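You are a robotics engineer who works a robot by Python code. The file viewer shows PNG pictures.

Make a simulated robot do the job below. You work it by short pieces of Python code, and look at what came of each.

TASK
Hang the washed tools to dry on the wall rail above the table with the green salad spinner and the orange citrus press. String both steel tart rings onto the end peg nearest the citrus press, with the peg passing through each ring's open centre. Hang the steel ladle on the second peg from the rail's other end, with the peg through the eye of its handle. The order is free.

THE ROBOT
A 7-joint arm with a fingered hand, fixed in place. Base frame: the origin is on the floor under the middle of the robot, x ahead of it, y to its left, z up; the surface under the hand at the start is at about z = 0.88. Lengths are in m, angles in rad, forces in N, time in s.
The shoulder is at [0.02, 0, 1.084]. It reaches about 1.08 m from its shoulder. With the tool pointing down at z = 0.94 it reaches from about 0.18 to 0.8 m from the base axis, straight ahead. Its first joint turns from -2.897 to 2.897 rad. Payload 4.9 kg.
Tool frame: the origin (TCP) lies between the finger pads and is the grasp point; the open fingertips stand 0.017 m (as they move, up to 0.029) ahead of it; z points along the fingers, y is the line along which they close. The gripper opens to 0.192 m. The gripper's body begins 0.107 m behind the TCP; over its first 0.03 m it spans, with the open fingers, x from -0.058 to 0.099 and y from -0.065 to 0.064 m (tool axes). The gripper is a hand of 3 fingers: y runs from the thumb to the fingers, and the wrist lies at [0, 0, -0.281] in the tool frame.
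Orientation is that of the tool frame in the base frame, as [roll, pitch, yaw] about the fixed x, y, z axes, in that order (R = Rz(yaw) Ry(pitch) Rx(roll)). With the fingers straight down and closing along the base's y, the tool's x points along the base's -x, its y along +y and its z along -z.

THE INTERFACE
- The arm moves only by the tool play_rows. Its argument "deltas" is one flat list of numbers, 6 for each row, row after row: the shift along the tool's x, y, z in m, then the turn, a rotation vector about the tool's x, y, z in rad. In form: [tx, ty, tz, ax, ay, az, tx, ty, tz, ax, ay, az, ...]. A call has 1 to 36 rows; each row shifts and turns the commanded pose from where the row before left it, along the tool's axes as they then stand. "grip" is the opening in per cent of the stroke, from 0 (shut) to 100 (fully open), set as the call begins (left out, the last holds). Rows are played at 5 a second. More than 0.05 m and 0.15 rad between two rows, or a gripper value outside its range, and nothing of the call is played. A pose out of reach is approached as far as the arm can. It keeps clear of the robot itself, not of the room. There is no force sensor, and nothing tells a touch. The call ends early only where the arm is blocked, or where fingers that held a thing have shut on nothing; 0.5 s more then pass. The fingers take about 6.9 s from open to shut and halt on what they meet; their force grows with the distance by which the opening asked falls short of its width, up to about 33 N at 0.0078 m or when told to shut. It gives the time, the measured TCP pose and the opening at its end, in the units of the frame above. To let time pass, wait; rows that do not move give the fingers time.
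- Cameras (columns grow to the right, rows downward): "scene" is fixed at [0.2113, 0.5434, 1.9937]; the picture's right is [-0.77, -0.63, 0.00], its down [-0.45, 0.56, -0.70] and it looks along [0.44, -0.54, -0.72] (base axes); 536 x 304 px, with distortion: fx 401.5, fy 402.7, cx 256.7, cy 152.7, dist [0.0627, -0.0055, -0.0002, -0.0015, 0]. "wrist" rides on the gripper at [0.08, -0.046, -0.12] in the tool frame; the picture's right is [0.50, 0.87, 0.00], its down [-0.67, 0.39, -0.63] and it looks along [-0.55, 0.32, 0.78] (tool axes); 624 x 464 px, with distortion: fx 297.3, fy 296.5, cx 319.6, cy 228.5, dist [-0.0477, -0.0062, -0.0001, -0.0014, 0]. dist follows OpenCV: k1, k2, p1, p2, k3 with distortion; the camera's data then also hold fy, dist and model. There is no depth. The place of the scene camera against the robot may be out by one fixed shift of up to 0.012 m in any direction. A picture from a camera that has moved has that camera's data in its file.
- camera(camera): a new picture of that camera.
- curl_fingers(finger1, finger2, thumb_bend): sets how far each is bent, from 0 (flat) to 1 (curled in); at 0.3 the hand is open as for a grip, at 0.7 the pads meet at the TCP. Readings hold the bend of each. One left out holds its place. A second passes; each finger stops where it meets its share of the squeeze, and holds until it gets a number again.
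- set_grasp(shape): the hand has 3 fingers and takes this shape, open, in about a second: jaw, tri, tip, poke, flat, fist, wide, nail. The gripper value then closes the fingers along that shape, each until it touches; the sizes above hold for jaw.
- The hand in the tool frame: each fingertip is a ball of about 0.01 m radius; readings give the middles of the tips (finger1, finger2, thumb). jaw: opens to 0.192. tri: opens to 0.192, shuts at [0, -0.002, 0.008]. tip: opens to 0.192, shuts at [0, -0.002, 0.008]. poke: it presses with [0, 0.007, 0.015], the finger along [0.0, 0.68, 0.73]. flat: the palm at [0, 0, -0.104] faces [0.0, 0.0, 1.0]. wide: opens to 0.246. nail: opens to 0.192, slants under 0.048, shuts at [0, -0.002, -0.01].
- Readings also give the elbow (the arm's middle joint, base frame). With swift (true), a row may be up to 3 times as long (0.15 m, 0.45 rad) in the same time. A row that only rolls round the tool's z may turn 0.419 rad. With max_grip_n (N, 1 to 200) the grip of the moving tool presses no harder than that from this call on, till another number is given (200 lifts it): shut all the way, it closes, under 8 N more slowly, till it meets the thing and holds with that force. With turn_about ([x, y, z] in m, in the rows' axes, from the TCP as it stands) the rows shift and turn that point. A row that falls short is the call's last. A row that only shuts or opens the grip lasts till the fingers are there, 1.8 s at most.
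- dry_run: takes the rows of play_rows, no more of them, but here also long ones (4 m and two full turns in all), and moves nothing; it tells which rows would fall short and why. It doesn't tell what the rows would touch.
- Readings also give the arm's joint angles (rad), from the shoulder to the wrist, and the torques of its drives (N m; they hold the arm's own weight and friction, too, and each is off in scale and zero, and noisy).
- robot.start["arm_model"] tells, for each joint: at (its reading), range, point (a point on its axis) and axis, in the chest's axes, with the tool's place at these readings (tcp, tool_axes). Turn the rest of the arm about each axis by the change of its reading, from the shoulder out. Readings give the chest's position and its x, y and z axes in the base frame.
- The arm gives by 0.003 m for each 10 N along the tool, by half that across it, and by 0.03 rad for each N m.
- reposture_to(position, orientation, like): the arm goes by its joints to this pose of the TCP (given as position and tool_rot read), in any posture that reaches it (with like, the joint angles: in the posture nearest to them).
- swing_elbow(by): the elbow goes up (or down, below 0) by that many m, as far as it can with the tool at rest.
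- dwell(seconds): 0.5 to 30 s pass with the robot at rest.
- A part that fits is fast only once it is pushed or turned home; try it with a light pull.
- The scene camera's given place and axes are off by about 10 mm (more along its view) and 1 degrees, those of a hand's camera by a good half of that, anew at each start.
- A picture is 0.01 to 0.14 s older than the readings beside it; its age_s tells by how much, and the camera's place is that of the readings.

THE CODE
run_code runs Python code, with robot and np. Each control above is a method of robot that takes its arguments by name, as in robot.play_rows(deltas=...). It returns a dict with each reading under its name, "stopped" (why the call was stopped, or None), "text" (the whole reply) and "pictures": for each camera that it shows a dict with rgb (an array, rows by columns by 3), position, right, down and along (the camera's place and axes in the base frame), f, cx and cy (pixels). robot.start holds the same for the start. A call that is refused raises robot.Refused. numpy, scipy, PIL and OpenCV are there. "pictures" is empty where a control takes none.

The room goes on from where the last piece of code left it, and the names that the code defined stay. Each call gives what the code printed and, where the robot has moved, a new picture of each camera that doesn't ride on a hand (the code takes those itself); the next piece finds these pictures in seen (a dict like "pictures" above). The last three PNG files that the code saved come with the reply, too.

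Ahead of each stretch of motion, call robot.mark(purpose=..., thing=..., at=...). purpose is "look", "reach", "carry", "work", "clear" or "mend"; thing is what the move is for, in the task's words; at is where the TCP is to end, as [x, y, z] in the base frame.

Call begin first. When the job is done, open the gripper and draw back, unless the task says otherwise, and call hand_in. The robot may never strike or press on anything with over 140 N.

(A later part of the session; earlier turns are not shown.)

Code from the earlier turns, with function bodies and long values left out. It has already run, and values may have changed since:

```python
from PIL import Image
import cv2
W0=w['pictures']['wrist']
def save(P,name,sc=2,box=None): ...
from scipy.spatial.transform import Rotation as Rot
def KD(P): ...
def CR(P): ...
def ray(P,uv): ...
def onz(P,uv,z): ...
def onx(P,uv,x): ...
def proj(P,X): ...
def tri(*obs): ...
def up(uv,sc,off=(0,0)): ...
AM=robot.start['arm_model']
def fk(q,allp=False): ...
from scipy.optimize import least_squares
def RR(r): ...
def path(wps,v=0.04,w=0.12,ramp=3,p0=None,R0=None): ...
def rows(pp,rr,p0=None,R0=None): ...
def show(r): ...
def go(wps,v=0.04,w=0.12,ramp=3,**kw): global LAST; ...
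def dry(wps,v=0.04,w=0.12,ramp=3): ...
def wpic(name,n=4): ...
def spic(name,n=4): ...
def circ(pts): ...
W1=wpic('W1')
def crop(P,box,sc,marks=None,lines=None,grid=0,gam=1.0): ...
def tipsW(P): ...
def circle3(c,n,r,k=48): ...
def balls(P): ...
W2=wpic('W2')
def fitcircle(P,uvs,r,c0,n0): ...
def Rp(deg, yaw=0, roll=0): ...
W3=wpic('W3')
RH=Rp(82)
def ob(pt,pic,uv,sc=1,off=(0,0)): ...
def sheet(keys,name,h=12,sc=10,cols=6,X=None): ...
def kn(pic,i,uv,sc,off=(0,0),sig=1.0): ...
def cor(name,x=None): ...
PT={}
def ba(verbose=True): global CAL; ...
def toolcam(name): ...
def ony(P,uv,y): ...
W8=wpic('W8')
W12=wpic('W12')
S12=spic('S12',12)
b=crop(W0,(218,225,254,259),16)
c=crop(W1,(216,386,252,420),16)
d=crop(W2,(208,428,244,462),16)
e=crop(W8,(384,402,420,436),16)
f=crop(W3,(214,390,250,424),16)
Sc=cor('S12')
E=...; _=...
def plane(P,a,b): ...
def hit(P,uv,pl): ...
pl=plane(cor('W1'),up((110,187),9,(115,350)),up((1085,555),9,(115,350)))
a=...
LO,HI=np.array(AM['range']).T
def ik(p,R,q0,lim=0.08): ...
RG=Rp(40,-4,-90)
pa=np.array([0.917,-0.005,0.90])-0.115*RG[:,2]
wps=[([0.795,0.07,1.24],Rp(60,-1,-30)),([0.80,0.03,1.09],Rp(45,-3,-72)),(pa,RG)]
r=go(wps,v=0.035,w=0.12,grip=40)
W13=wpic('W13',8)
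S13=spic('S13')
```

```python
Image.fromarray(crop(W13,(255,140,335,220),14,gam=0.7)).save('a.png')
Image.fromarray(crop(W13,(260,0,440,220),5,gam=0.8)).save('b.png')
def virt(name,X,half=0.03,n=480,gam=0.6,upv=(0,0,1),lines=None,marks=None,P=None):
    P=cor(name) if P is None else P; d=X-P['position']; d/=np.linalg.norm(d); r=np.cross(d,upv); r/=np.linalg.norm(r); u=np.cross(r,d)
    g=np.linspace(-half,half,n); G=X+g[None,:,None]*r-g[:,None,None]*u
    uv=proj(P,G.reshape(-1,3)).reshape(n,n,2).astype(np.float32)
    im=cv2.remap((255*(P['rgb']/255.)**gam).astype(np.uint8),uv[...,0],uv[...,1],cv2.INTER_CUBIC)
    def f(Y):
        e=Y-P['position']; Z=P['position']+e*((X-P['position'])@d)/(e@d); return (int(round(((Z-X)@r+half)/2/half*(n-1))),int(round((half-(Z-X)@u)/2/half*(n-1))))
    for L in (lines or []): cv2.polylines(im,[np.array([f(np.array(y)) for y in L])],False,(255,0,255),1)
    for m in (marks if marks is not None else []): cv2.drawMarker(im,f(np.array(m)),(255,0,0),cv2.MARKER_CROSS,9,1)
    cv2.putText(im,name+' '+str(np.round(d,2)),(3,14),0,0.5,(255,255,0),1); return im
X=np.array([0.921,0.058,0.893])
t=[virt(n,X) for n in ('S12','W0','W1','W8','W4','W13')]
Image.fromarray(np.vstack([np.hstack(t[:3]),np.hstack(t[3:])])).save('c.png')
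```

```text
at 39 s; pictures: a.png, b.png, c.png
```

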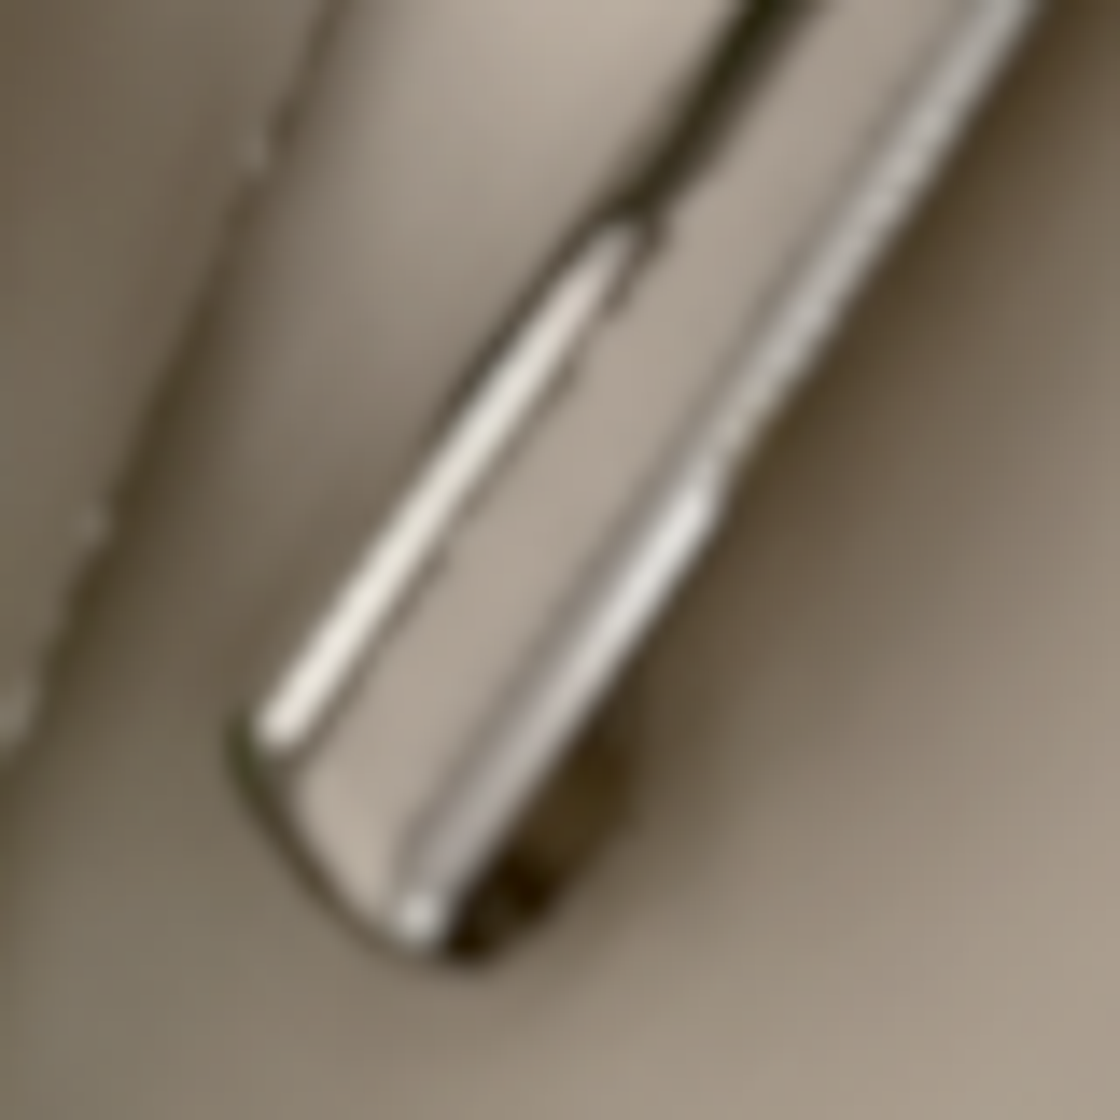

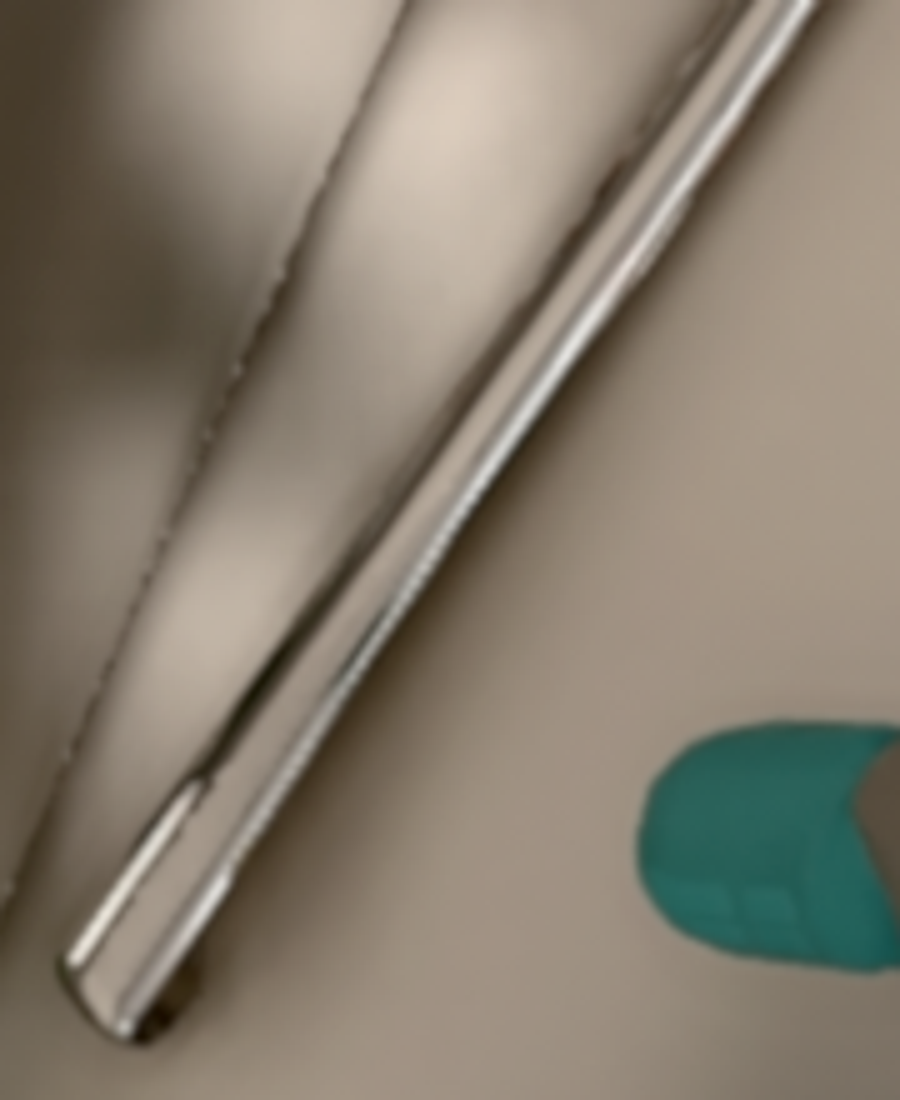

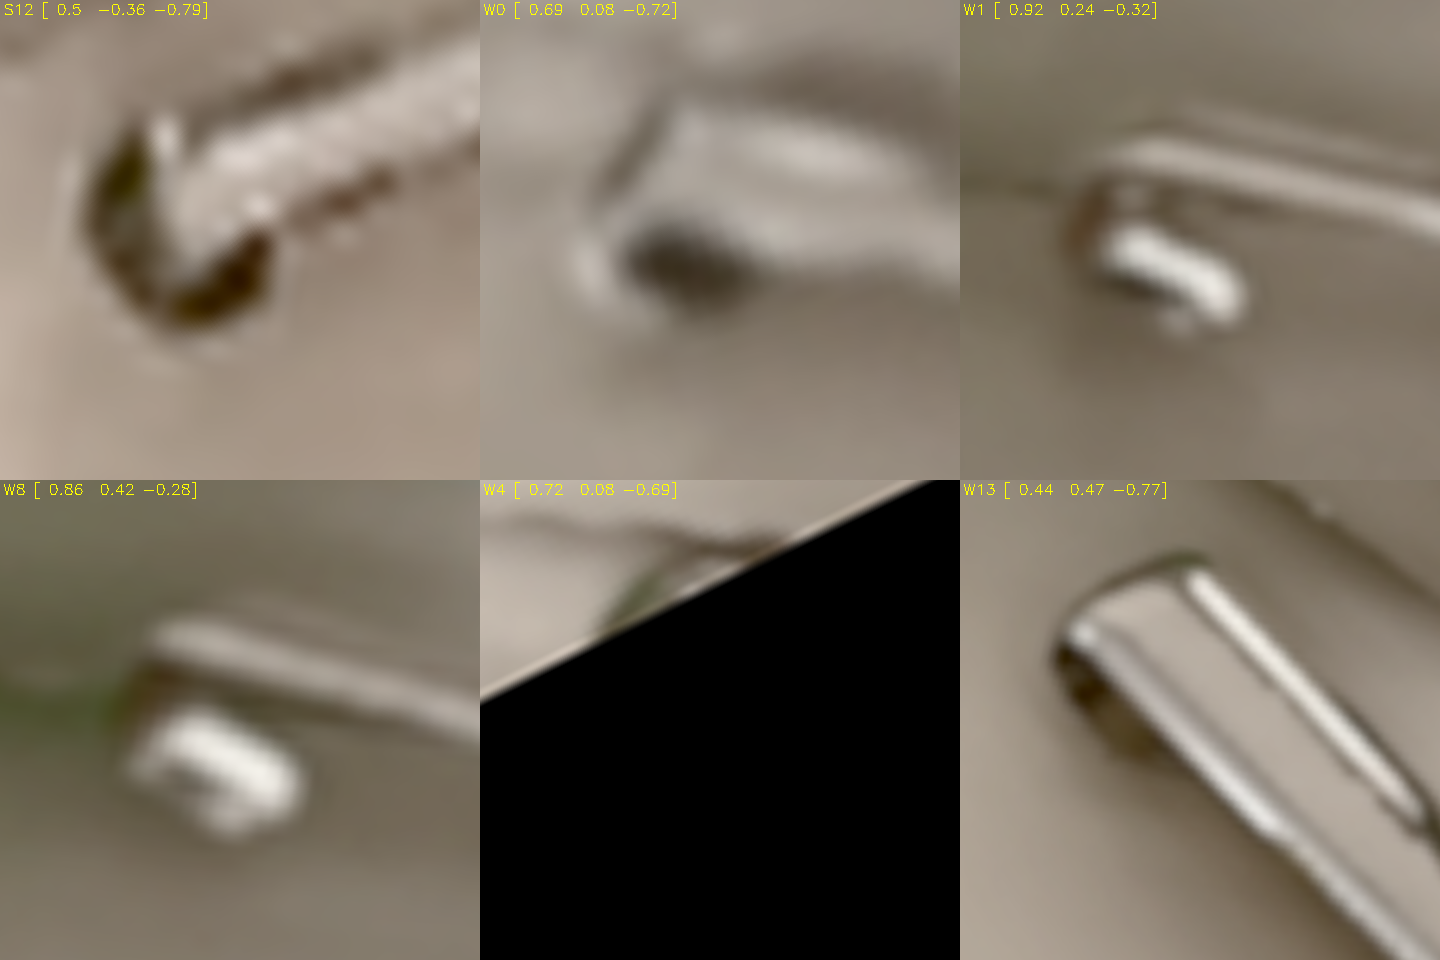

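```python
ob('C','W13',(1212,307),2);ob('A','W8',(817,587),2);ob('B','W8',(514,546),2);ob('A','W9',(856,706),2);ob('B','W9',(494,668),2)
ob('P1','W12',(570,442),2);ob('P2','W12',(818,550),2);ob('P3','W12',(993,625),2);ob('P1','W11',(579,581),2);ob('P2','W11',(913,693),2);ob('P1','W10',(611,378),2);ob('P2','W10',(869,500),2)
ob('T6','W12',(905,726),2);ob('T7','W12',(525,786),2);ob('T6','W10',(930,701),2);ob('T7','W10',(543,758),2);ob('T6','W11',(955,798),2)
kn('S13',2,(630,532),3);kn('S8',1,(1036,648),3)
ba(False); print({k:PT[k] for k in ('P1','P2','P3','B1','B3','A','B','C')})
def ortho(name,xr,yr,zf,res=0.00025,gam=0.7):
    P=cor(name); xs=np.arange(xr[1],xr[0],-res); ys=np.arange(yr[1],yr[0],-res); Y,X=np.meshgrid(ys,xs)
    uv=proj(P,np.c_[X.ravel(),Y.ravel(),zf(X,Y).ravel()]).reshape(*X.shape,2).astype(np.float32)
    im=cv2.remap((255*(P['rgb']/255.)**gam).astype(np.uint8),uv[...,0],uv[...,1],cv2.INTER_CUBIC)
    for x in np.arange(np.ceil(xr[0]*100),xr[1]*100)/100:
        for y in np.arange(np.ceil(yr[0]*50),yr[1]*50)/50:
            cv2.drawMarker(im,(int(round((yr[1]-y)/res)),int(round((xr[1]-x)/res))),(255,0,0),cv2.MARKER_CROSS,5,1)
        cv2.putText(im,'%.2f'%x,(0,int((xr[1]-x)/res)+4),0,0.4,(255,255,0),1)
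    for y in np.arange(np.ceil(yr[0]*50),yr[1]*50)/50: cv2.putText(im,'%.2f'%y,(int((yr[1]-y)/res)-15,12),0,0.4,(255,255,0),1)
    return im
zf=lambda X,Y:0.8962+0.109*Y
Image.fromarray(np.vstack([ortho(n,(0.885,0.945),(-0.25,0.1),zf) for n in ('W13','S12','W0','W1')])).save('a.png')
# table height from the stain
def stain(name,z):
    P=cor(name); X,Y=np.meshgrid(np.arange(0.33,0.5,0.001),np.arange(0.02,0.16,0.001)); uv=proj(P,np.c_[X.ravel(),Y.ravel(),np.full(X.size,z)]).reshape(*X.shape,2).astype(np.float32)
    return cv2.remap(P['rgb'],uv[...,0],uv[...,1],cv2.INTER_CUBIC)
Image.fromarray(np.vstack([np.hstack([stain(n,z) for n in ('W0','W1','W3','S12')]) for z in (0.881,)])).resize((1360,280)).save('b.png')
t=[virt(n,np.array([0.903,-0.195,0.92]),0.07) for n in ('S8','W0','W8')]; Image.fromarray(np.hstack(t)).save('c.png')
C=cor('W13'); print('backsplash foot',[onz(C,up(a,2),0.881) for a in [(683,2),(575,245),(490,435)]])
```

```text
cal [-0.0159  0.0031 -0.0247  0.0115 -0.0053 -0.0103 -0.0006  0.0009  0.0006 -0.0066  0.0007  0.0016] 
sd [0.0044 0.0033 0.0029 0.003  0.0039 0.0019 0.0008 0.0011 0.0009 0.0022 0.0019 0.0017] rms 0.6759021090643698
[ 0.8 -0.1 -0.2 -0.8  0.  -0.2 -0.3 -0.   0.3 -0.7 -0.3 -0.3 -1.2 -0.1 -0.2  1.8 -0.5  1.3 -2.4  0.8 -1.5 -1.9 -0.2 -0.5  0.8  0.4 -0.4  0.1  0.2
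  0.8  0.7  0.4]
{'P1': array([0.8813, 0.0905, 1.4239]), 'P2': array([0.8813, 0.2111, 1.4231]), 'P3': array([0.8809, 0.3306, 1.4223]), 'B1': array([0.9792, 0.0894, 1.419 ]), 'B3': array([0.9787, 0.3309, 1.4195]), 'A': array([ 0.5389, -0.0952,  0.9003]), 'B': array([ 0.5387, -0.2454,  0.9005]), 'C': array([ 0.7585, -0.0945,  0.9003])}
backsplash foot [array([ 0.9645, -0.092 ,  0.881 ]), array([0.964 , 0.0142, 0.881 ]), array([0.9652, 0.1372, 0.881 ])]
at 39 s; pictures: a.png, b.png, c.png
```

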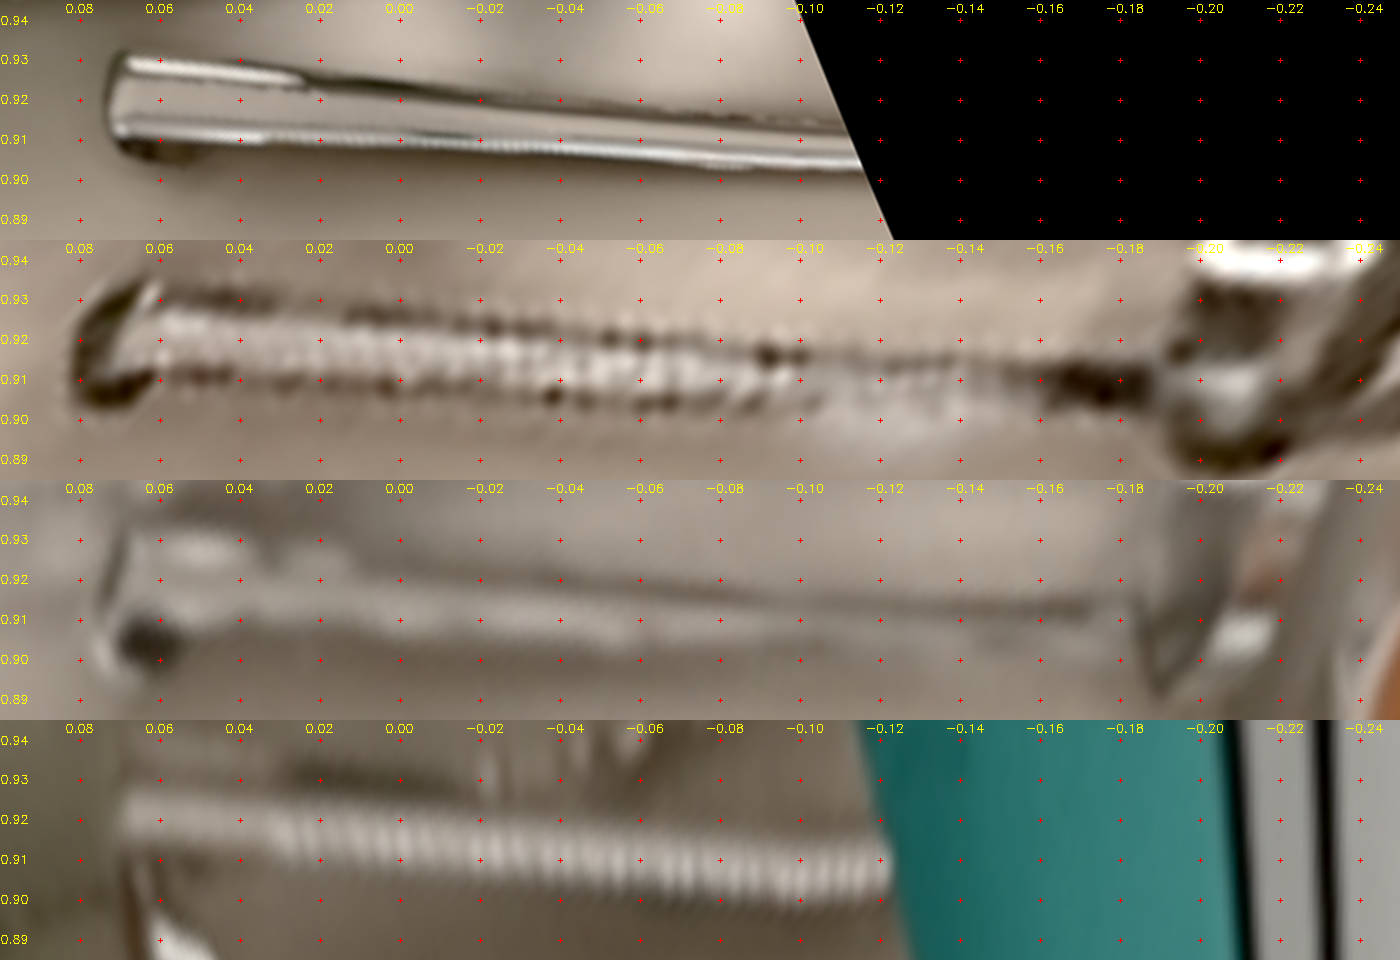

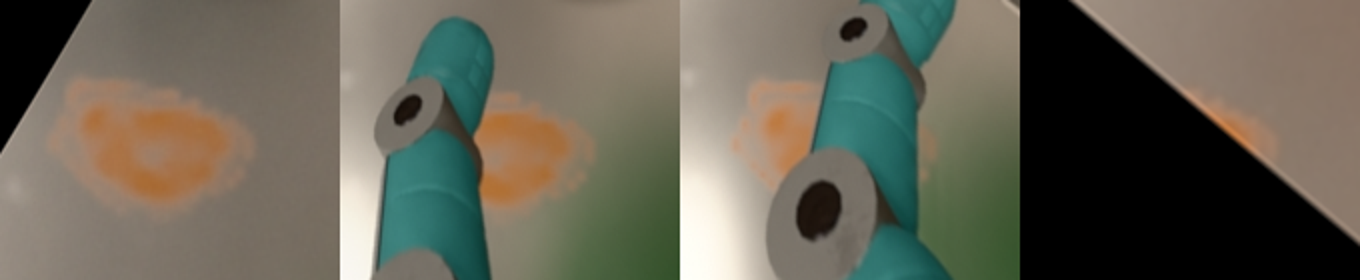

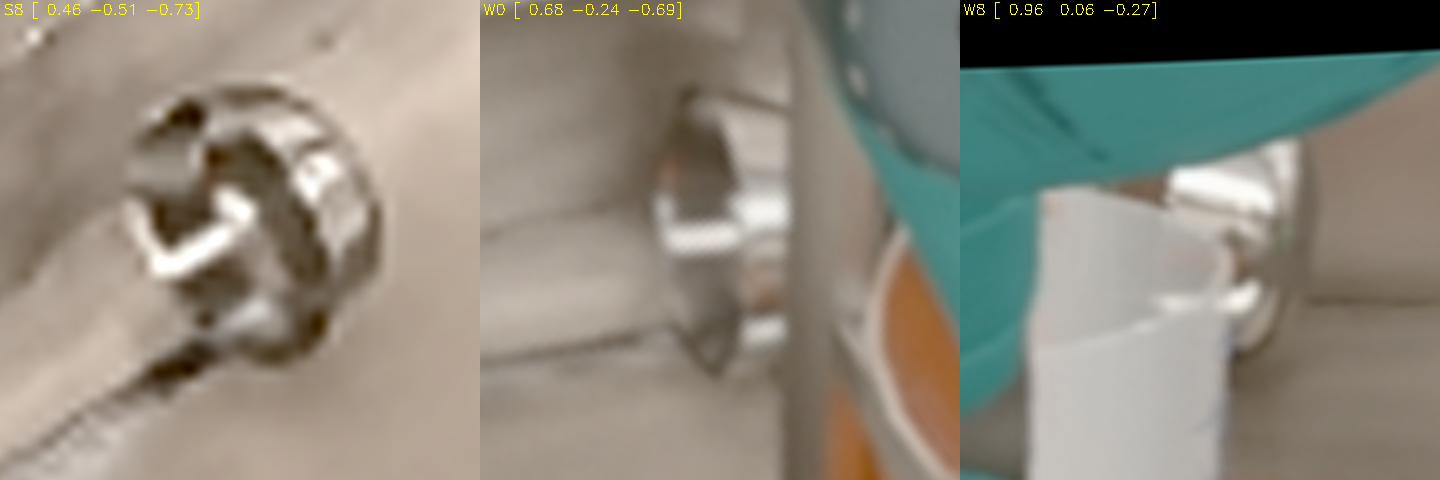

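```python
def side(name,yr,zr,xf,res=0.00025,gam=0.6):
    P=cor(name); zs=np.arange(zr[1],zr[0],-res); ys=np.arange(yr[1],yr[0],-res); Y,Z=np.meshgrid(ys,zs)
    uv=proj(P,np.c_[xf(Y).ravel(),Y.ravel(),Z.ravel()]).reshape(*Y.shape,2).astype(np.float32)
    im=cv2.remap((255*(P['rgb']/255.)**gam).astype(np.uint8),uv[...,0],uv[...,1],cv2.INTER_CUBIC)
    im=np.clip((im.astype(float)-60)*1.7,0,255).astype(np.uint8)
    for z in np.arange(np.ceil(zr[0]*100),zr[1]*100)/100:
        for y in np.arange(np.ceil(yr[0]*100),yr[1]*100)/100:
            cv2.drawMarker(im,(int(round((yr[1]-y)/res)),int(round((zr[1]-z)/res))),(255,0,0),cv2.MARKER_CROSS,3,1)
        cv2.putText(im,'%.2f'%z,(0,int((zr[1]-z)/res)+4),0,0.4,(255,255,0),1)
    for y in np.arange(np.ceil(yr[0]*50),yr[1]*50)/50: cv2.putText(im,'%.2f'%y,(int((yr[1]-y)/res)-15,12),0,0.4,(255,255,0),1)
    return im
xf=lambda Y:0.9085+0.045*Y
Image.fromarray(np.vstack([side(n,(-0.25,0.1),(0.865,0.925),xf) for n in ('W1','W2','W3','W8')])).save('a.png')
pl=plane(cor('W13'),up((683,2),2),up((490,435),2))
for nm,uvs in {'W1':[up((205,325),9,(115,350)),up((425,375),9,(115,350)),up((622,420),9,(115,350))],'W8':[up((340,814),2),up((450,824),2),up((900,851),2)],'W9':[up((330,890),2),up((400,895),2)],'W0':[up((495,365),7,(90,170))]}.items():
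    print(nm,[hit(cor(nm),uv,pl) for uv in uvs])
C=cor('W8')
print(fitcircle(C,[up(a,2) for a in [(512,315),(528,372),(570,410),(635,424),(700,410),(745,368),(760,310),(740,250),(695,214),(635,201),(575,214),(530,255)]],0.0405,[0.415,-0.213,0.905],[0,0,1]))
Image.fromarray(crop(C,(245,80,395,225),7,None,[circle3([0.4138,-0.2145,z],[0,0,1],r) for z,r in ((0.881,0.041),)])).save('b.png')
import shutil; print(shutil.which('gcc'))
```

```text
W1 [array([ 0.9634, -0.0976,  0.8825]), array([ 0.9637, -0.0566,  0.8823]), array([ 0.9636, -0.0184,  0.8826])]
W8 [array([ 0.9606, -0.376 ,  0.8853]), array([ 0.9617, -0.2761,  0.8841]), array([0.9647, 0.1916, 0.8819])]
W9 [array([ 0.9611, -0.3663,  0.8846]), array([ 0.9624, -0.308 ,  0.883 ])]
W0 [array([ 0.9599, -0.1224,  0.8871])]
(array([ 0.4141, -0.2141,  0.909 ]), array([0.0235, 0.0257, 0.9994]), array([-0.36,  0.28,  0.36, -0.69,  0.34,  0.17, -0.25,  0.06, -0.06, -0.06,  0.34, -0.15]))
None
at 39 s; pictures: a.png, b.png
```

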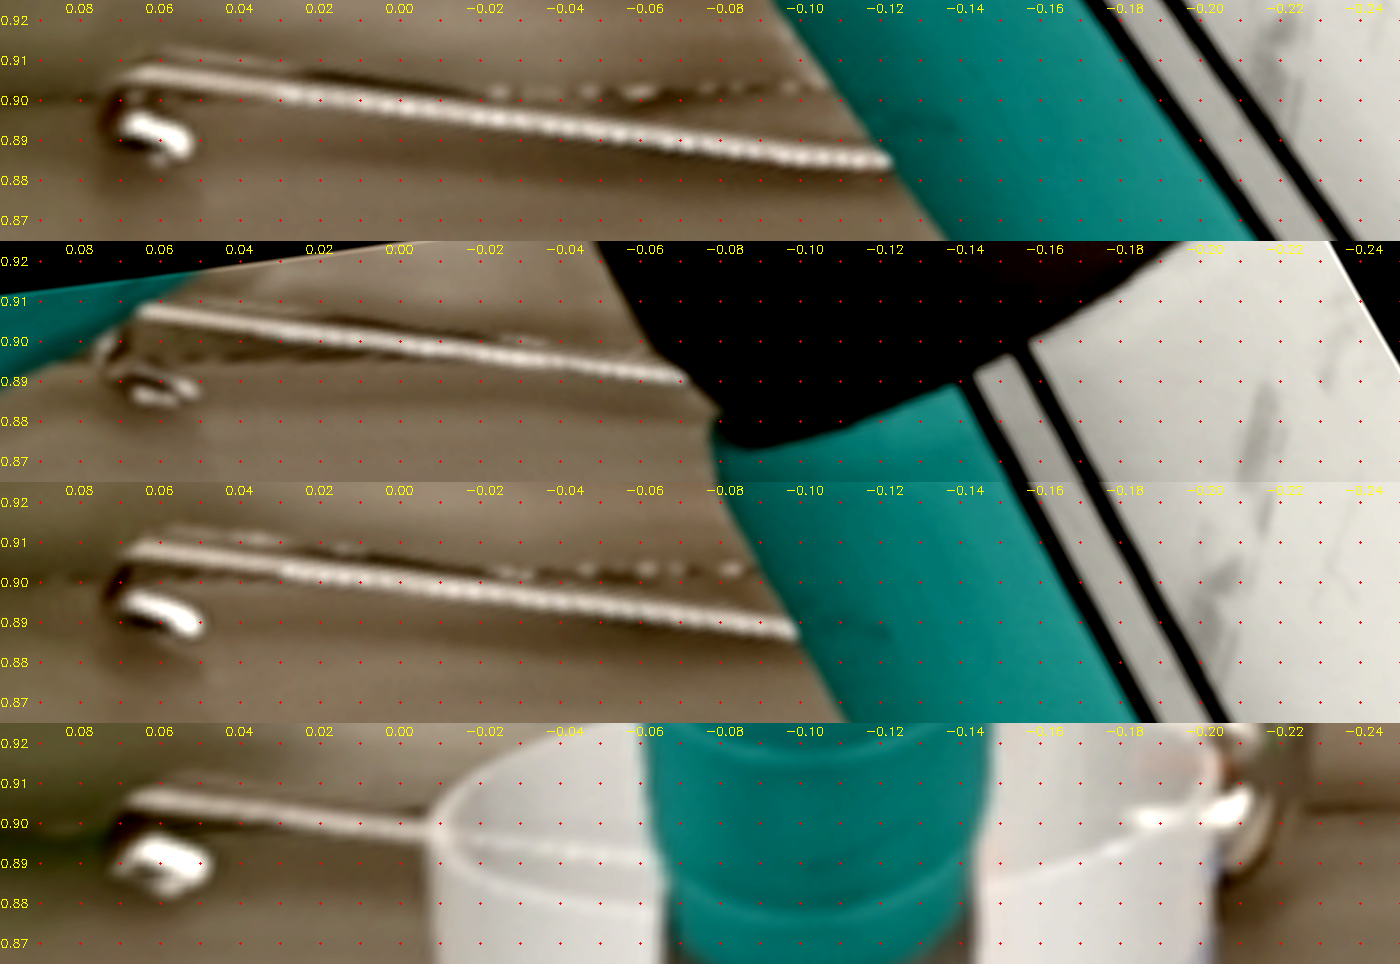

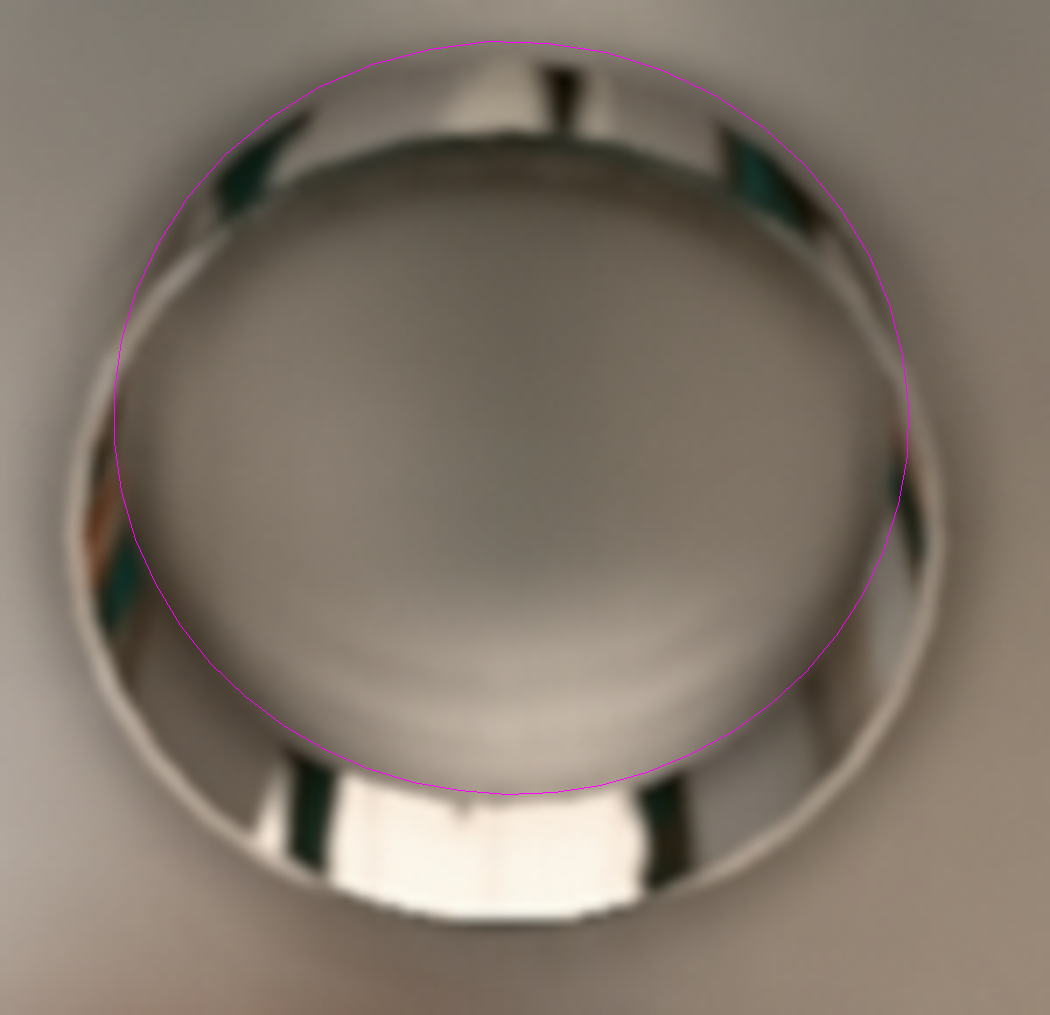

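```python
import time
def cr(a,b): return np.stack([a[...,1]*b[...,2]-a[...,2]*b[...,1],a[...,2]*b[...,0]-a[...,0]*b[...,2],a[...,0]*b[...,1]-a[...,1]*b[...,0]],-1)
def nrm(a): return np.sqrt((a*a).sum(-1,keepdims=True))+1e-12
def gsim(cfg,T=3.2,dt=4e-4,tl=2.3,lift=0.03):
    # frame: table z=0, handle centre line x=0, y as in base
    g=lambda k:np.array([c[k] for c in cfg],float); N=len(cfg)
    m=g('m')[:,None];mu=g('mu');mut=g('mut');th=g('t'); com=np.array([0,-0.115,0.021])
    I=m*np.array([0.0088,0.00065,0.0086]); sl=np.arctan(0.135)
    Hs=np.array([[1,0,0],[0,np.cos(sl),-np.sin(sl)],[0,np.sin(sl),np.cos(sl)]]); H0=np.array([0,0,0.0135])-com
    pts=np.array([[s*w,y,z] for w,y,z in [(0.004,0.053,0),(0.0055,-0.095,0),(0.0095,0.066,0.0215),(0.008,0.069,0.006)] for s in (-1,1)])-com
    bc=np.array([[0,-0.186,0.036],[0,-0.21,0.0365]])-com
    x=np.tile(com,(N,1));R=np.tile(np.eye(3),(N,1,1));v=np.zeros((N,3));w=np.zeros((N,3))
    Rt=np.array([Rot.from_euler('x',c['tx'],degrees=True).as_matrix()@Rp(c['th'],c['yaw'],c['roll']) for c in cfg])
    U0=np.array([[.866,.5,0],[-.866,.5,0],[0,-1,0]]); U=np.einsum('nij,fj->nfi',Rt,U0); Z=np.repeat(Rt[:,None,:,2],3,1); Tn=cr(Z,U)
    rc=np.array([c['r0'] for c in cfg],float); rmin=np.array([c['rmin'] for c in cfg],float)
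    O=np.c_[g('x'),g('y'),g('z')]; f=O[:,None]+U*rc[...,None]; f[...,2]=np.maximum(f[...,2],0.0098); fv=np.zeros_like(f)
    kt=g('kt')[:,None,None]; Fs=g('F')[:,None]; rho=0.01
    bf=np.zeros((N,3,3));bt=np.zeros((N,12,3));bft=np.zeros((N,3,3)); fr=np.zeros((N,3)); out=[]
    def fric(b,n,fn,vr,mu,k,c):
        vt=vr-n*(vr*n).sum(-1,keepdims=True); b=b+vt*dt; b=b-n*(b*n).sum(-1,keepdims=True)
        lim=mu*fn; b=b*np.minimum(1,lim/(k*nrm(b))); F=-k*b-c*vt; return b,F*np.minimum(1,lim/nrm(F))
    nT=np.zeros((N,12,3));nT[:,:10,2]=1;nT[:,10:,0]=-1; ez=np.array([0,0,1.]);ex=np.array([1.,0,0]); ftmax=np.zeros(N)
    for it in range(int(T/dt)):
        t=it*dt; s=np.clip((t-tl)/0.7,0,1); Oc=O+ez*lift*(3*s*s-2*s**3)
        mv=(fr<np.minimum(Fs,1.5+2*np.where(rc>rmin,fr,99).min(1,keepdims=True)))&(rc>rmin); rc=rc-mv*0.014*dt
        e=Oc[:,None]+U*rc[...,None]-f; er=(e*U).sum(-1,keepdims=True); fr=-4500*er[...,0]
        Ff=4500*er*U+kt*(e*Tn).sum(-1,keepdims=True)*Tn+10000*(e*Z).sum(-1,keepdims=True)*Z-8*fv
        A=R@Hs; o=x+R@H0; l=(f-o[:,None])@A
        q=np.empty_like(l); q[...,1]=np.clip(l[...,1],-0.1,0.072); a=0.008+0.024*q[...,1]; q[...,0]=np.clip(l[...,0],-a,a); q[...,2]=np.clip(l[...,2],-th[:,None]/2,th[:,None]/2)
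        d=(l-q)@A.transpose(0,2,1); dn=nrm(d); n=-d/dn; rp=f-d-x[:,None]; vr=v[:,None]+cr(w[:,None],rp)-fv
        fn=np.maximum(0,7000*(rho-dn)-6*(vr*n).sum(-1,keepdims=True))*(dn<rho)
        bf,Ft=fric(bf,n,fn,vr,mu[:,None,None],7000,4); Fc=fn*n+Ft; Ff-=Fc; F=Fc.sum(1); M=cr(rp,Fc).sum(1)
        fz=np.maximum(0,7000*(rho-f[...,2:3])); bft,Ft=fric(bft,ez,fz,fv,mu[:,None,None],7000,2); Ff+=fz*ez+Ft; ftmax=np.maximum(ftmax,fz.max((1,2)))
        ax=R[:,:,1]; dz=-(ez-ax*ax[:,2:3]); dz/=nrm(dz); dx=ex-ax*ax[:,0:1]; dx/=nrm(dx); cb=bc@R.transpose(0,2,1)
        rp=np.concatenate([pts@R.transpose(0,2,1),cb+0.036*dz[:,None],cb+0.036*dx[:,None]],1); P=rp+x[:,None]
        pen=np.concatenate([-P[:,:10,2:3],P[:,10:,0:1]-0.06],1); vr=v[:,None]+cr(w[:,None],rp)
        fn2=np.maximum(0,8000*pen-3*(vr*nT).sum(-1,keepdims=True))*(pen>0); bt,Ft=fric(bt,nT,fn2,vr,mut[:,None,None],5000,2); Fc=fn2*nT+Ft
        F=F+Fc.sum(1)-m*9.81*ez; M=M+cr(rp,Fc).sum(1)-w*2e-4
        v+=F/m*dt; x+=v*dt; w+=np.einsum('nij,nj->ni',R,np.einsum('nji,nj->ni',R,M)/I)*dt
        R=R+dt*cr(w[:,None],R.transpose(0,2,1)).transpose(0,2,1)
        if it%20==0: R=1.5*R-0.5*R@R.transpose(0,2,1)@R
        fv+=Ff/0.03*dt; f+=fv*dt
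        if it in (int(tl/dt),int(T/dt)-1):
            ut=np.einsum('nji,nj->ni',Rt,A[:,:,0]); rel=np.degrees(np.arctan2(ut[:,2],ut[:,1]*np.sign(g('roll'))))
            out.append(dict(rel=rel,u=l[...,0]*1000,s=l[...,1]*1000,fn=fn[...,0].copy(),hz=o[:,2].copy(),bz=P[:,8:10,2].min(1),ft=ftmax.copy(),ax=np.einsum('nji,nj->ni',Rt,A[:,:,1])))
    return out
rng=np.random.default_rng(0)
def rnd(): return dict(m=rng.uniform(.06,.13),mu=rng.uniform(.7,1.4),mut=rng.uniform(.3,.7),t=rng.uniform(.002,.004),kt=rng.uniform(1000,2500))
def mk(th,y,roll,r0,dz=0.0005,dx=0,tx=0,yaw=0,F=10,rmin=(0.003,)*3,noise=1):
    r0=np.ones(3)*r0; low=(r0[0]*.5 if roll<0 else r0[2]); T=np.radians(th)
    return dict(rnd(),th=th,roll=roll,tx=tx,yaw=yaw,F=F,r0=r0,rmin=rmin,y=y,z=0.01+low*np.sin(T)+dz+noise*rng.uniform(-.0007,.0007),x=-0.020+low*np.cos(T)+dx+noise*rng.uniform(-.0015,.0015))
def report(keys,K,out):
    a,b=out
    for i,k in enumerate(keys):
        s=slice(i*K,i*K+K); print(k,' '.join('%3d/%+3d%s'%(a['rel'][j],np.clip(a['u'][j,2],-99,99),'*' if b['hz'][j]>0.03 and b['fn'][j].min()>1 else ' ') for j in range(s.start,s.stop)))
keys=[(th,y,roll) for roll in (-90,90) for th in (27,35,45,55) for y in (0.0,0.018,0.036)]; K=8
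t0=time.time(); out=gsim([mk(*k,0.029) for k in keys for _ in range(K)]); print(time.time()-t0); report(keys,K,out)
```

```text
13.227628469467163
(27, 0.0, -90)  27/ -4   37/ -2   39/ -2   36/ -2*  36/ -1*  40/ -1   38/ -2   37/ +0*
(27, 0.018, -90)  87/ -4*  61/ -2*  57/ +0*  51/ +0*  48/ +0*  53/ -1*  46/ +0*  47/ -1*
(27, 0.036, -90)  84/ +0*  87/ -1*  86/ -1*  85/ -3*  84/ -2*  84/ +0*  86/ +0*  85/ +0*
(35, 0.0, -90)  35/ -6   37/ -7   34/ -8   34/ -8   37/ -6   36/ -6   33/ -7   38/ -5 
(35, 0.018, -90)  37/ -4   42/ -4   37/ -3*  42/ -4*  38/ -3*  37/ -3*  36/ -6   40/ -4*
(35, 0.036, -90)  46/ -2*  48/ -2*  48/ -2*  49/ -3   48/ -2*  47/ -2*  47/ -3   85/ -5*
(45, 0.0, -90)  44/-13   44/-13   45/-13   44/-13   45/-13   45/-13   44/-13   44/-13 
(45, 0.018, -90)  45/ -9   45/-12   43/-11   46/ -9   46/-12   46/-13   45/-11   45/ -9 
(45, 0.036, -90)  45/ -7   45/ -8   45/ -6*  43/ -7   44/ -8   45/ -7   45/ -7   46/ -9 
(55, 0.0, -90)  54/-13   61/-15   55/-14   55/-13   55/-13   55/-13   55/-14   55/-13 
(55, 0.018, -90)  54/-15   54/-15   55/-15   55/-15   55/-15   54/-14   55/-15   55/-15 
(55, 0.036, -90)  53/-15   54/-14   52/-14   56/-15   56/-14   54/-12   56/-15   54/-15 
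(27, 0.0, 90)  26/-14   41/-16   54/-15*  26/-14   56/-15   50/-16   49/-16*  27/-13 
(27, 0.018, 90)  64/-13*  71/-11*  52/-15*  61/-13*  69/-12*  55/-15*  63/-13*  53/-16 
(27, 0.036, 90)  82/ -8*  80/ -9*  82/ -8*  86/ -6*  67/-11*  75/-10*  62/-12*  82/ -8*
(35, 0.0, 90)  34/ -9   74/-17   70/-17   35/-10   60/-17   73/-17   73/-17   35/-10 
(35, 0.018, 90)  34/-14   50/-17   31/-13   35/-14   71/-17   35/-15   47/-17   35/-14 
(35, 0.036, 90)  72/-13*  72/-13*  72/-13*  63/-15*  64/-15*  72/-13*  74/-13*  72/-12*
(45, 0.0, 90)  44/ -8   45/ -8   64/-15   76/-16   74/-16   77/-17   44/ -8   31/ +4 
(45, 0.018, 90)  80/-18   44/-11   81/-18   82/-18   44/-10   77/-17   45/-10   44/-10 
(45, 0.036, 90)  73/-18   82/-18   79/-18   78/-18   72/-18   80/-18   82/-18   82/-18 
(55, 0.0, 90)  54/ -8   54/ -8   55/ -8   54/ -8   74/-14   51/ -3   54/ -8   54/ -6 
(55, 0.018, 90)  60/ -8   53/ -8   55/-10   54/-10   58/ -9   54/-10   54/-10   52/ -2 
(55, 0.036, 90)  48/ -2   75/-16   55/-12   74/-16   54/-12   79/-17   80/-17   79/-17
at 39 s; pictures: none, as the robot has not moved
```

```python
for th in (21,23,25,27):
    print(th); dry([([0.9125,0.02,0.90],Rp(th,-4,-90))])
def report(keys,K,out):
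    a,b=out
    for i,k in enumerate(keys):
        s=slice(i*K,i*K+K); print(k,' '.join('%2d>%2d/%+3d%s'%(a['rel'][j],b['rel'][j],np.clip(b['u'][j,2],-99,99),'*' if b['hz'][j]>0.03 and b['fn'][j].min()>1 else ' ') for j in range(s.start,s.stop)))
keys=[(th,y,dz,tx) for th in (20,24,27) for y in (0.0,0.012,0.024) for dz in (0.0005,-0.001) for tx in (0,)]; K=10
out=gsim([mk(th,y,-90,0.029,dz=dz,tx=tx,F=15) for th,y,dz,tx in keys for _ in range(K)]); report(keys,K,out)
```

```text
21
5 every row is in reach
fingertips at the last pose, as now bent (base frame): [[0.889, -0.021, 0.887], [0.895, 0.062, 0.887], [0.959, 0.016, 0.912]]
23
5 every row is in reach
fingertips at the last pose, as now bent (base frame): [[0.889, -0.021, 0.886], [0.895, 0.062, 0.886], [0.959, 0.016, 0.914]]
25
5 every row is in reach
fingertips at the last pose, as now bent (base frame): [[0.89, -0.021, 0.886], [0.896, 0.062, 0.885], [0.958, 0.016, 0.915]]
27
5 every row is in reach
fingertips at the last pose, as now bent (base frame): [[0.891, -0.021, 0.885], [0.896, 0.062, 0.885], [0.958, 0.016, 0.917]]
(20, 0.0, 0.0005, 0) 59>88/ -4* 47>83/ -6* 50>78/ -4* 45>70/ -4* 56>85/ -4* 46>66/ -5* 45>66/ -4* 43>66/ -4* 56>86/ -5* 46>67/ -5*
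(20, 0.0, -0.001, 0) 23>66/ -2* 28>88/ -4* 87>89/ +0* 27>65/ -3* 85>88/ -1* 87>88/ -1* 83>88/ -1* 87>89/ -1* 85>88/ -1* 88>89/ +0*
(20, 0.012, 0.0005, 0) 87>89/ -2* 81>87/ -3* 86>88/ -2* 88>89/ -2* 24> 5/+16  85>88/ -3* 84>89/ -2* 83>89/ -2* 86>89/ -2* 84>88/ -2*
(20, 0.012, -0.001, 0) 84>87/ +0* 88>89/ +0* 85>87/ +3* 88>87/ +5* 88>89/ +0* 87>89/ -1* 87>89/ -1* 87>86/ +5* 86>88/ +4* 88>87/ +2*
(20, 0.024, 0.0005, 0) 87>88/ -1* 88>88/ +1* 87>88/ -2* 87>89/ +1* 88>88/ -3* 87>89/ -2* 83>86/ -2* 88>88/ +4* 87>89/ +0* 87>86/ +6*
(20, 0.024, -0.001, 0) 87>88/ +7* 88>88/ +6* 87>88/ +7* 87>88/ +7* 86>86/ +6* 88>89/ +7* 88>88/ +6* 88>87/ +7* 87>88/ +7* 87>87/ +6*
(24, 0.0, 0.0005, 0) 37>42/ -5* 48>65/ -5* 44>61/ -4* 41>18/ -1  43>62/ -4* 38>29/-10  43>53/ -4* 44>62/ -4* 46>70/ -5* 45>65/ -4*
(24, 0.0, -0.001, 0) 87>89/ -1* 78>87/ -3* 86>88/ -2* 29>60/ -4* 48>72/ -5* 58>80/ -5* 47>69/ -5* 48>70/ -5* 88>89/ -1* 87>88/ -1*
(24, 0.012, 0.0005, 0) 47>67/ -5* 87>87/ -2* 83>84/ -3* 86>88/ -4* 44>69/ -5* 84>86/ -3* 47>71/ -4* 87>88/ -3* 47>74/ -5* 49>70/ -4*
(24, 0.012, -0.001, 0) 87>87/ +0* 88>88/ -1* 88>89/ -1* 89>90/ -2* 88>88/ -1* 88>88/ +0* 86>86/ -1* 85>88/ -1* 87>89/ -2* 88>88/ +0*
(24, 0.024, 0.0005, 0) 86>88/ -4* 86>88/ -1* 88>87/ -2* 84>87/ -3* 87>88/ -1* 88>89/ -1* 85>88/ -2* 86>88/ -3* 88>87/ -2* 86>87/ -4*
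(24, 0.024, -0.001, 0) 88>88/ +1* 86>88/ +1* 87>87/ +5* 88>89/ -2* 88>87/ -1* 89>89/ +0* 86>88/ +2* 87>88/ -1* 88>89/ -2* 87>89/ +1*
(27, 0.0, 0.0005, 0) 39>43/ -5* 37>44/ -6* 37>44/ -6* 36>43/ -7* 38>46/-21  35>46/-22  33>24/ -9  39>32/-12  38>42/ -7* 32>25/ -9 
(27, 0.0, -0.001, 0) 84>87/ -2* 49>70/ -5* 41>44/ -4* 83>87/ -3* 63>89/ -4* 40>44/ -3* 42>32/-12  51>80/ -4* 57>89/ -4* 48>69/ -5*
(27, 0.012, 0.0005, 0) 45>54/ -3* 46>67/ -7* 42>64/ -5* 46>60/ -3* 45>54/ -3* 48>63/ -3* 40>29/ -8  43>32/-10  42>59/ -5* 39>20/ -1 
(27, 0.012, -0.001, 0) 64>89/ -5* 87>89/ -2* 80>89/ -4* 87>89/ -1* 87>88/ -1* 51>69/ -3* 88>88/ +0* 57>77/ -4* 88>87/ +0* 63>72/ -2*
(27, 0.024, 0.0005, 0) 84>87/ -4* 86>86/ -3* 88>88/ -2* 87>87/ -3* 85>86/ -3* 86>86/ -3* 89>88/ -3* 85>88/ -5* 59>66/ -2* 88>89/ -5*
(27, 0.024, -0.001, 0) 85>88/ -3* 88>88/ -2* 86>88/ -3* 86>88/ -2* 89>90/ +0* 88>88/ -1* 87>88/ +0* 86>88/ -1* 87>89/ -3* 87>88/ +0*
at 39 s; pictures: scene
```

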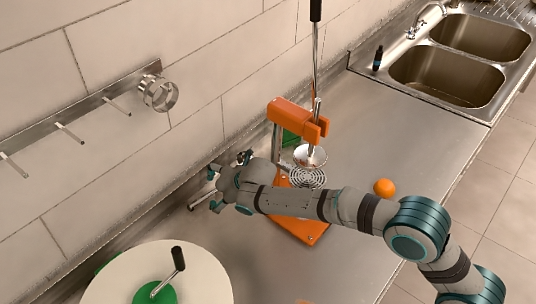

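```python
C=cor('W13'); print('backsplash top edge',[onx(C,up(a,2),0.9637) for a in [(470,3),(400,260),(285,720)]])
T=toolcam('W13'); print([onx(T,up(a,2),0.011) for a in [(401,338),(171,392)]],W13['tips'][2])
RG=Rp(21.5,-5,-90); O=np.array([0.9092,0.010,0.8975]); pg=O-0.0075*RG[:,2]; print(pg)
pre=pg+[-0.012,0.001,0.022]
wps=[([0.872,0.007,0.957],Rp(28,-5,-90)),(pre,RG)]
dry(wps+[(pg,RG)])
robot.mark(purpose='reach',thing='steel ladle',at=list(map(float,pg)))
r=go(wps,v=0.02,w=0.06,ramp=2,grip=18)
W14=wpic('W14',8); S14=spic('S14'); save(W14,'w.png',2); Image.fromarray(crop(cor('S14'),(160,130,280,230),10)).save('s.png'); print(r['text'])
Image.fromarray(np.vstack([ortho(n,(0.88,0.95),(-0.08,0.1),lambda X,Y:0.8975+0.135*Y,res=0.000125) for n in ('W13','W14')])).save('a.png')
```

```text
backsplash top edge [array([ 0.9637, -0.0598,  0.9746]), array([0.9637, 0.0248, 0.9731]), array([0.9637, 0.3769, 0.9714])]
[array([ 0.011 , -0.0569, -0.0238]), array([ 0.011 , -0.0775, -0.0572])] [0.0011, -0.0478, 0.0081]
[0.9065 0.0102 0.9045]
6 every row is in reach
fingertips at the last pose, as now bent (base frame): [[0.882, -0.03, 0.891], [0.889, 0.052, 0.891], [0.953, 0.006, 0.917]]
7 rows
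t 40.7 pos [0.8938, 0.0111, 0.9283] rot [-2.764, 0.004, -1.658] open 0.0355 stopped None
 q [-0.113, 1.204, -0.169, 0.681, -0.082, 1.054, -2.913] tq [0.16, -34.27, -24.19, -15.87, -1.37, -0.81, -0.21]
 tips [[0.0226, 0.0134, 0.0069], [-0.0222, 0.0132, 0.0068], [0.0007, -0.0268, 0.0069]] bend [0.64, 0.64, 0.63]
 err [-0.0007 -0.0001  0.0018] [ 0.0038 -0.0027  0.0001]
time: 40.7
position: [0.8938, 0.0111, 0.9283]
tool_rot: [-2.764, 0.004, -1.658]
opening: 0.0355
shape: jaw
bend: [0.64, 0.64, 0.63]
fingertips: [[0.0226, 0.0134, 0.0069], [-0.0222, 0.0132, 0.0068], [0.0007, -0.0268, 0.0069]]
joint angles: [-0.113, 1.204, -0.169, 0.681, -0.082, 1.054, -2.913]
joint torques: [0.16, -34.27, -24.19, -15.87, -1.37, -0.81, -0.21]
elbow: [0.3623, 0.0397, 1.205]
joints allow a turn about the tool's z of: [5.76, 0.0]
chest position: [-0.0008, 0.0005, 1.0829]
chest axes: [[1.0, 0.0, -0.0001], [0.0, 1.0, 0.0], [0.0001, 0.0, 1.0]]
at 41 s; pictures: scene, w.png, s.png, a.png
```

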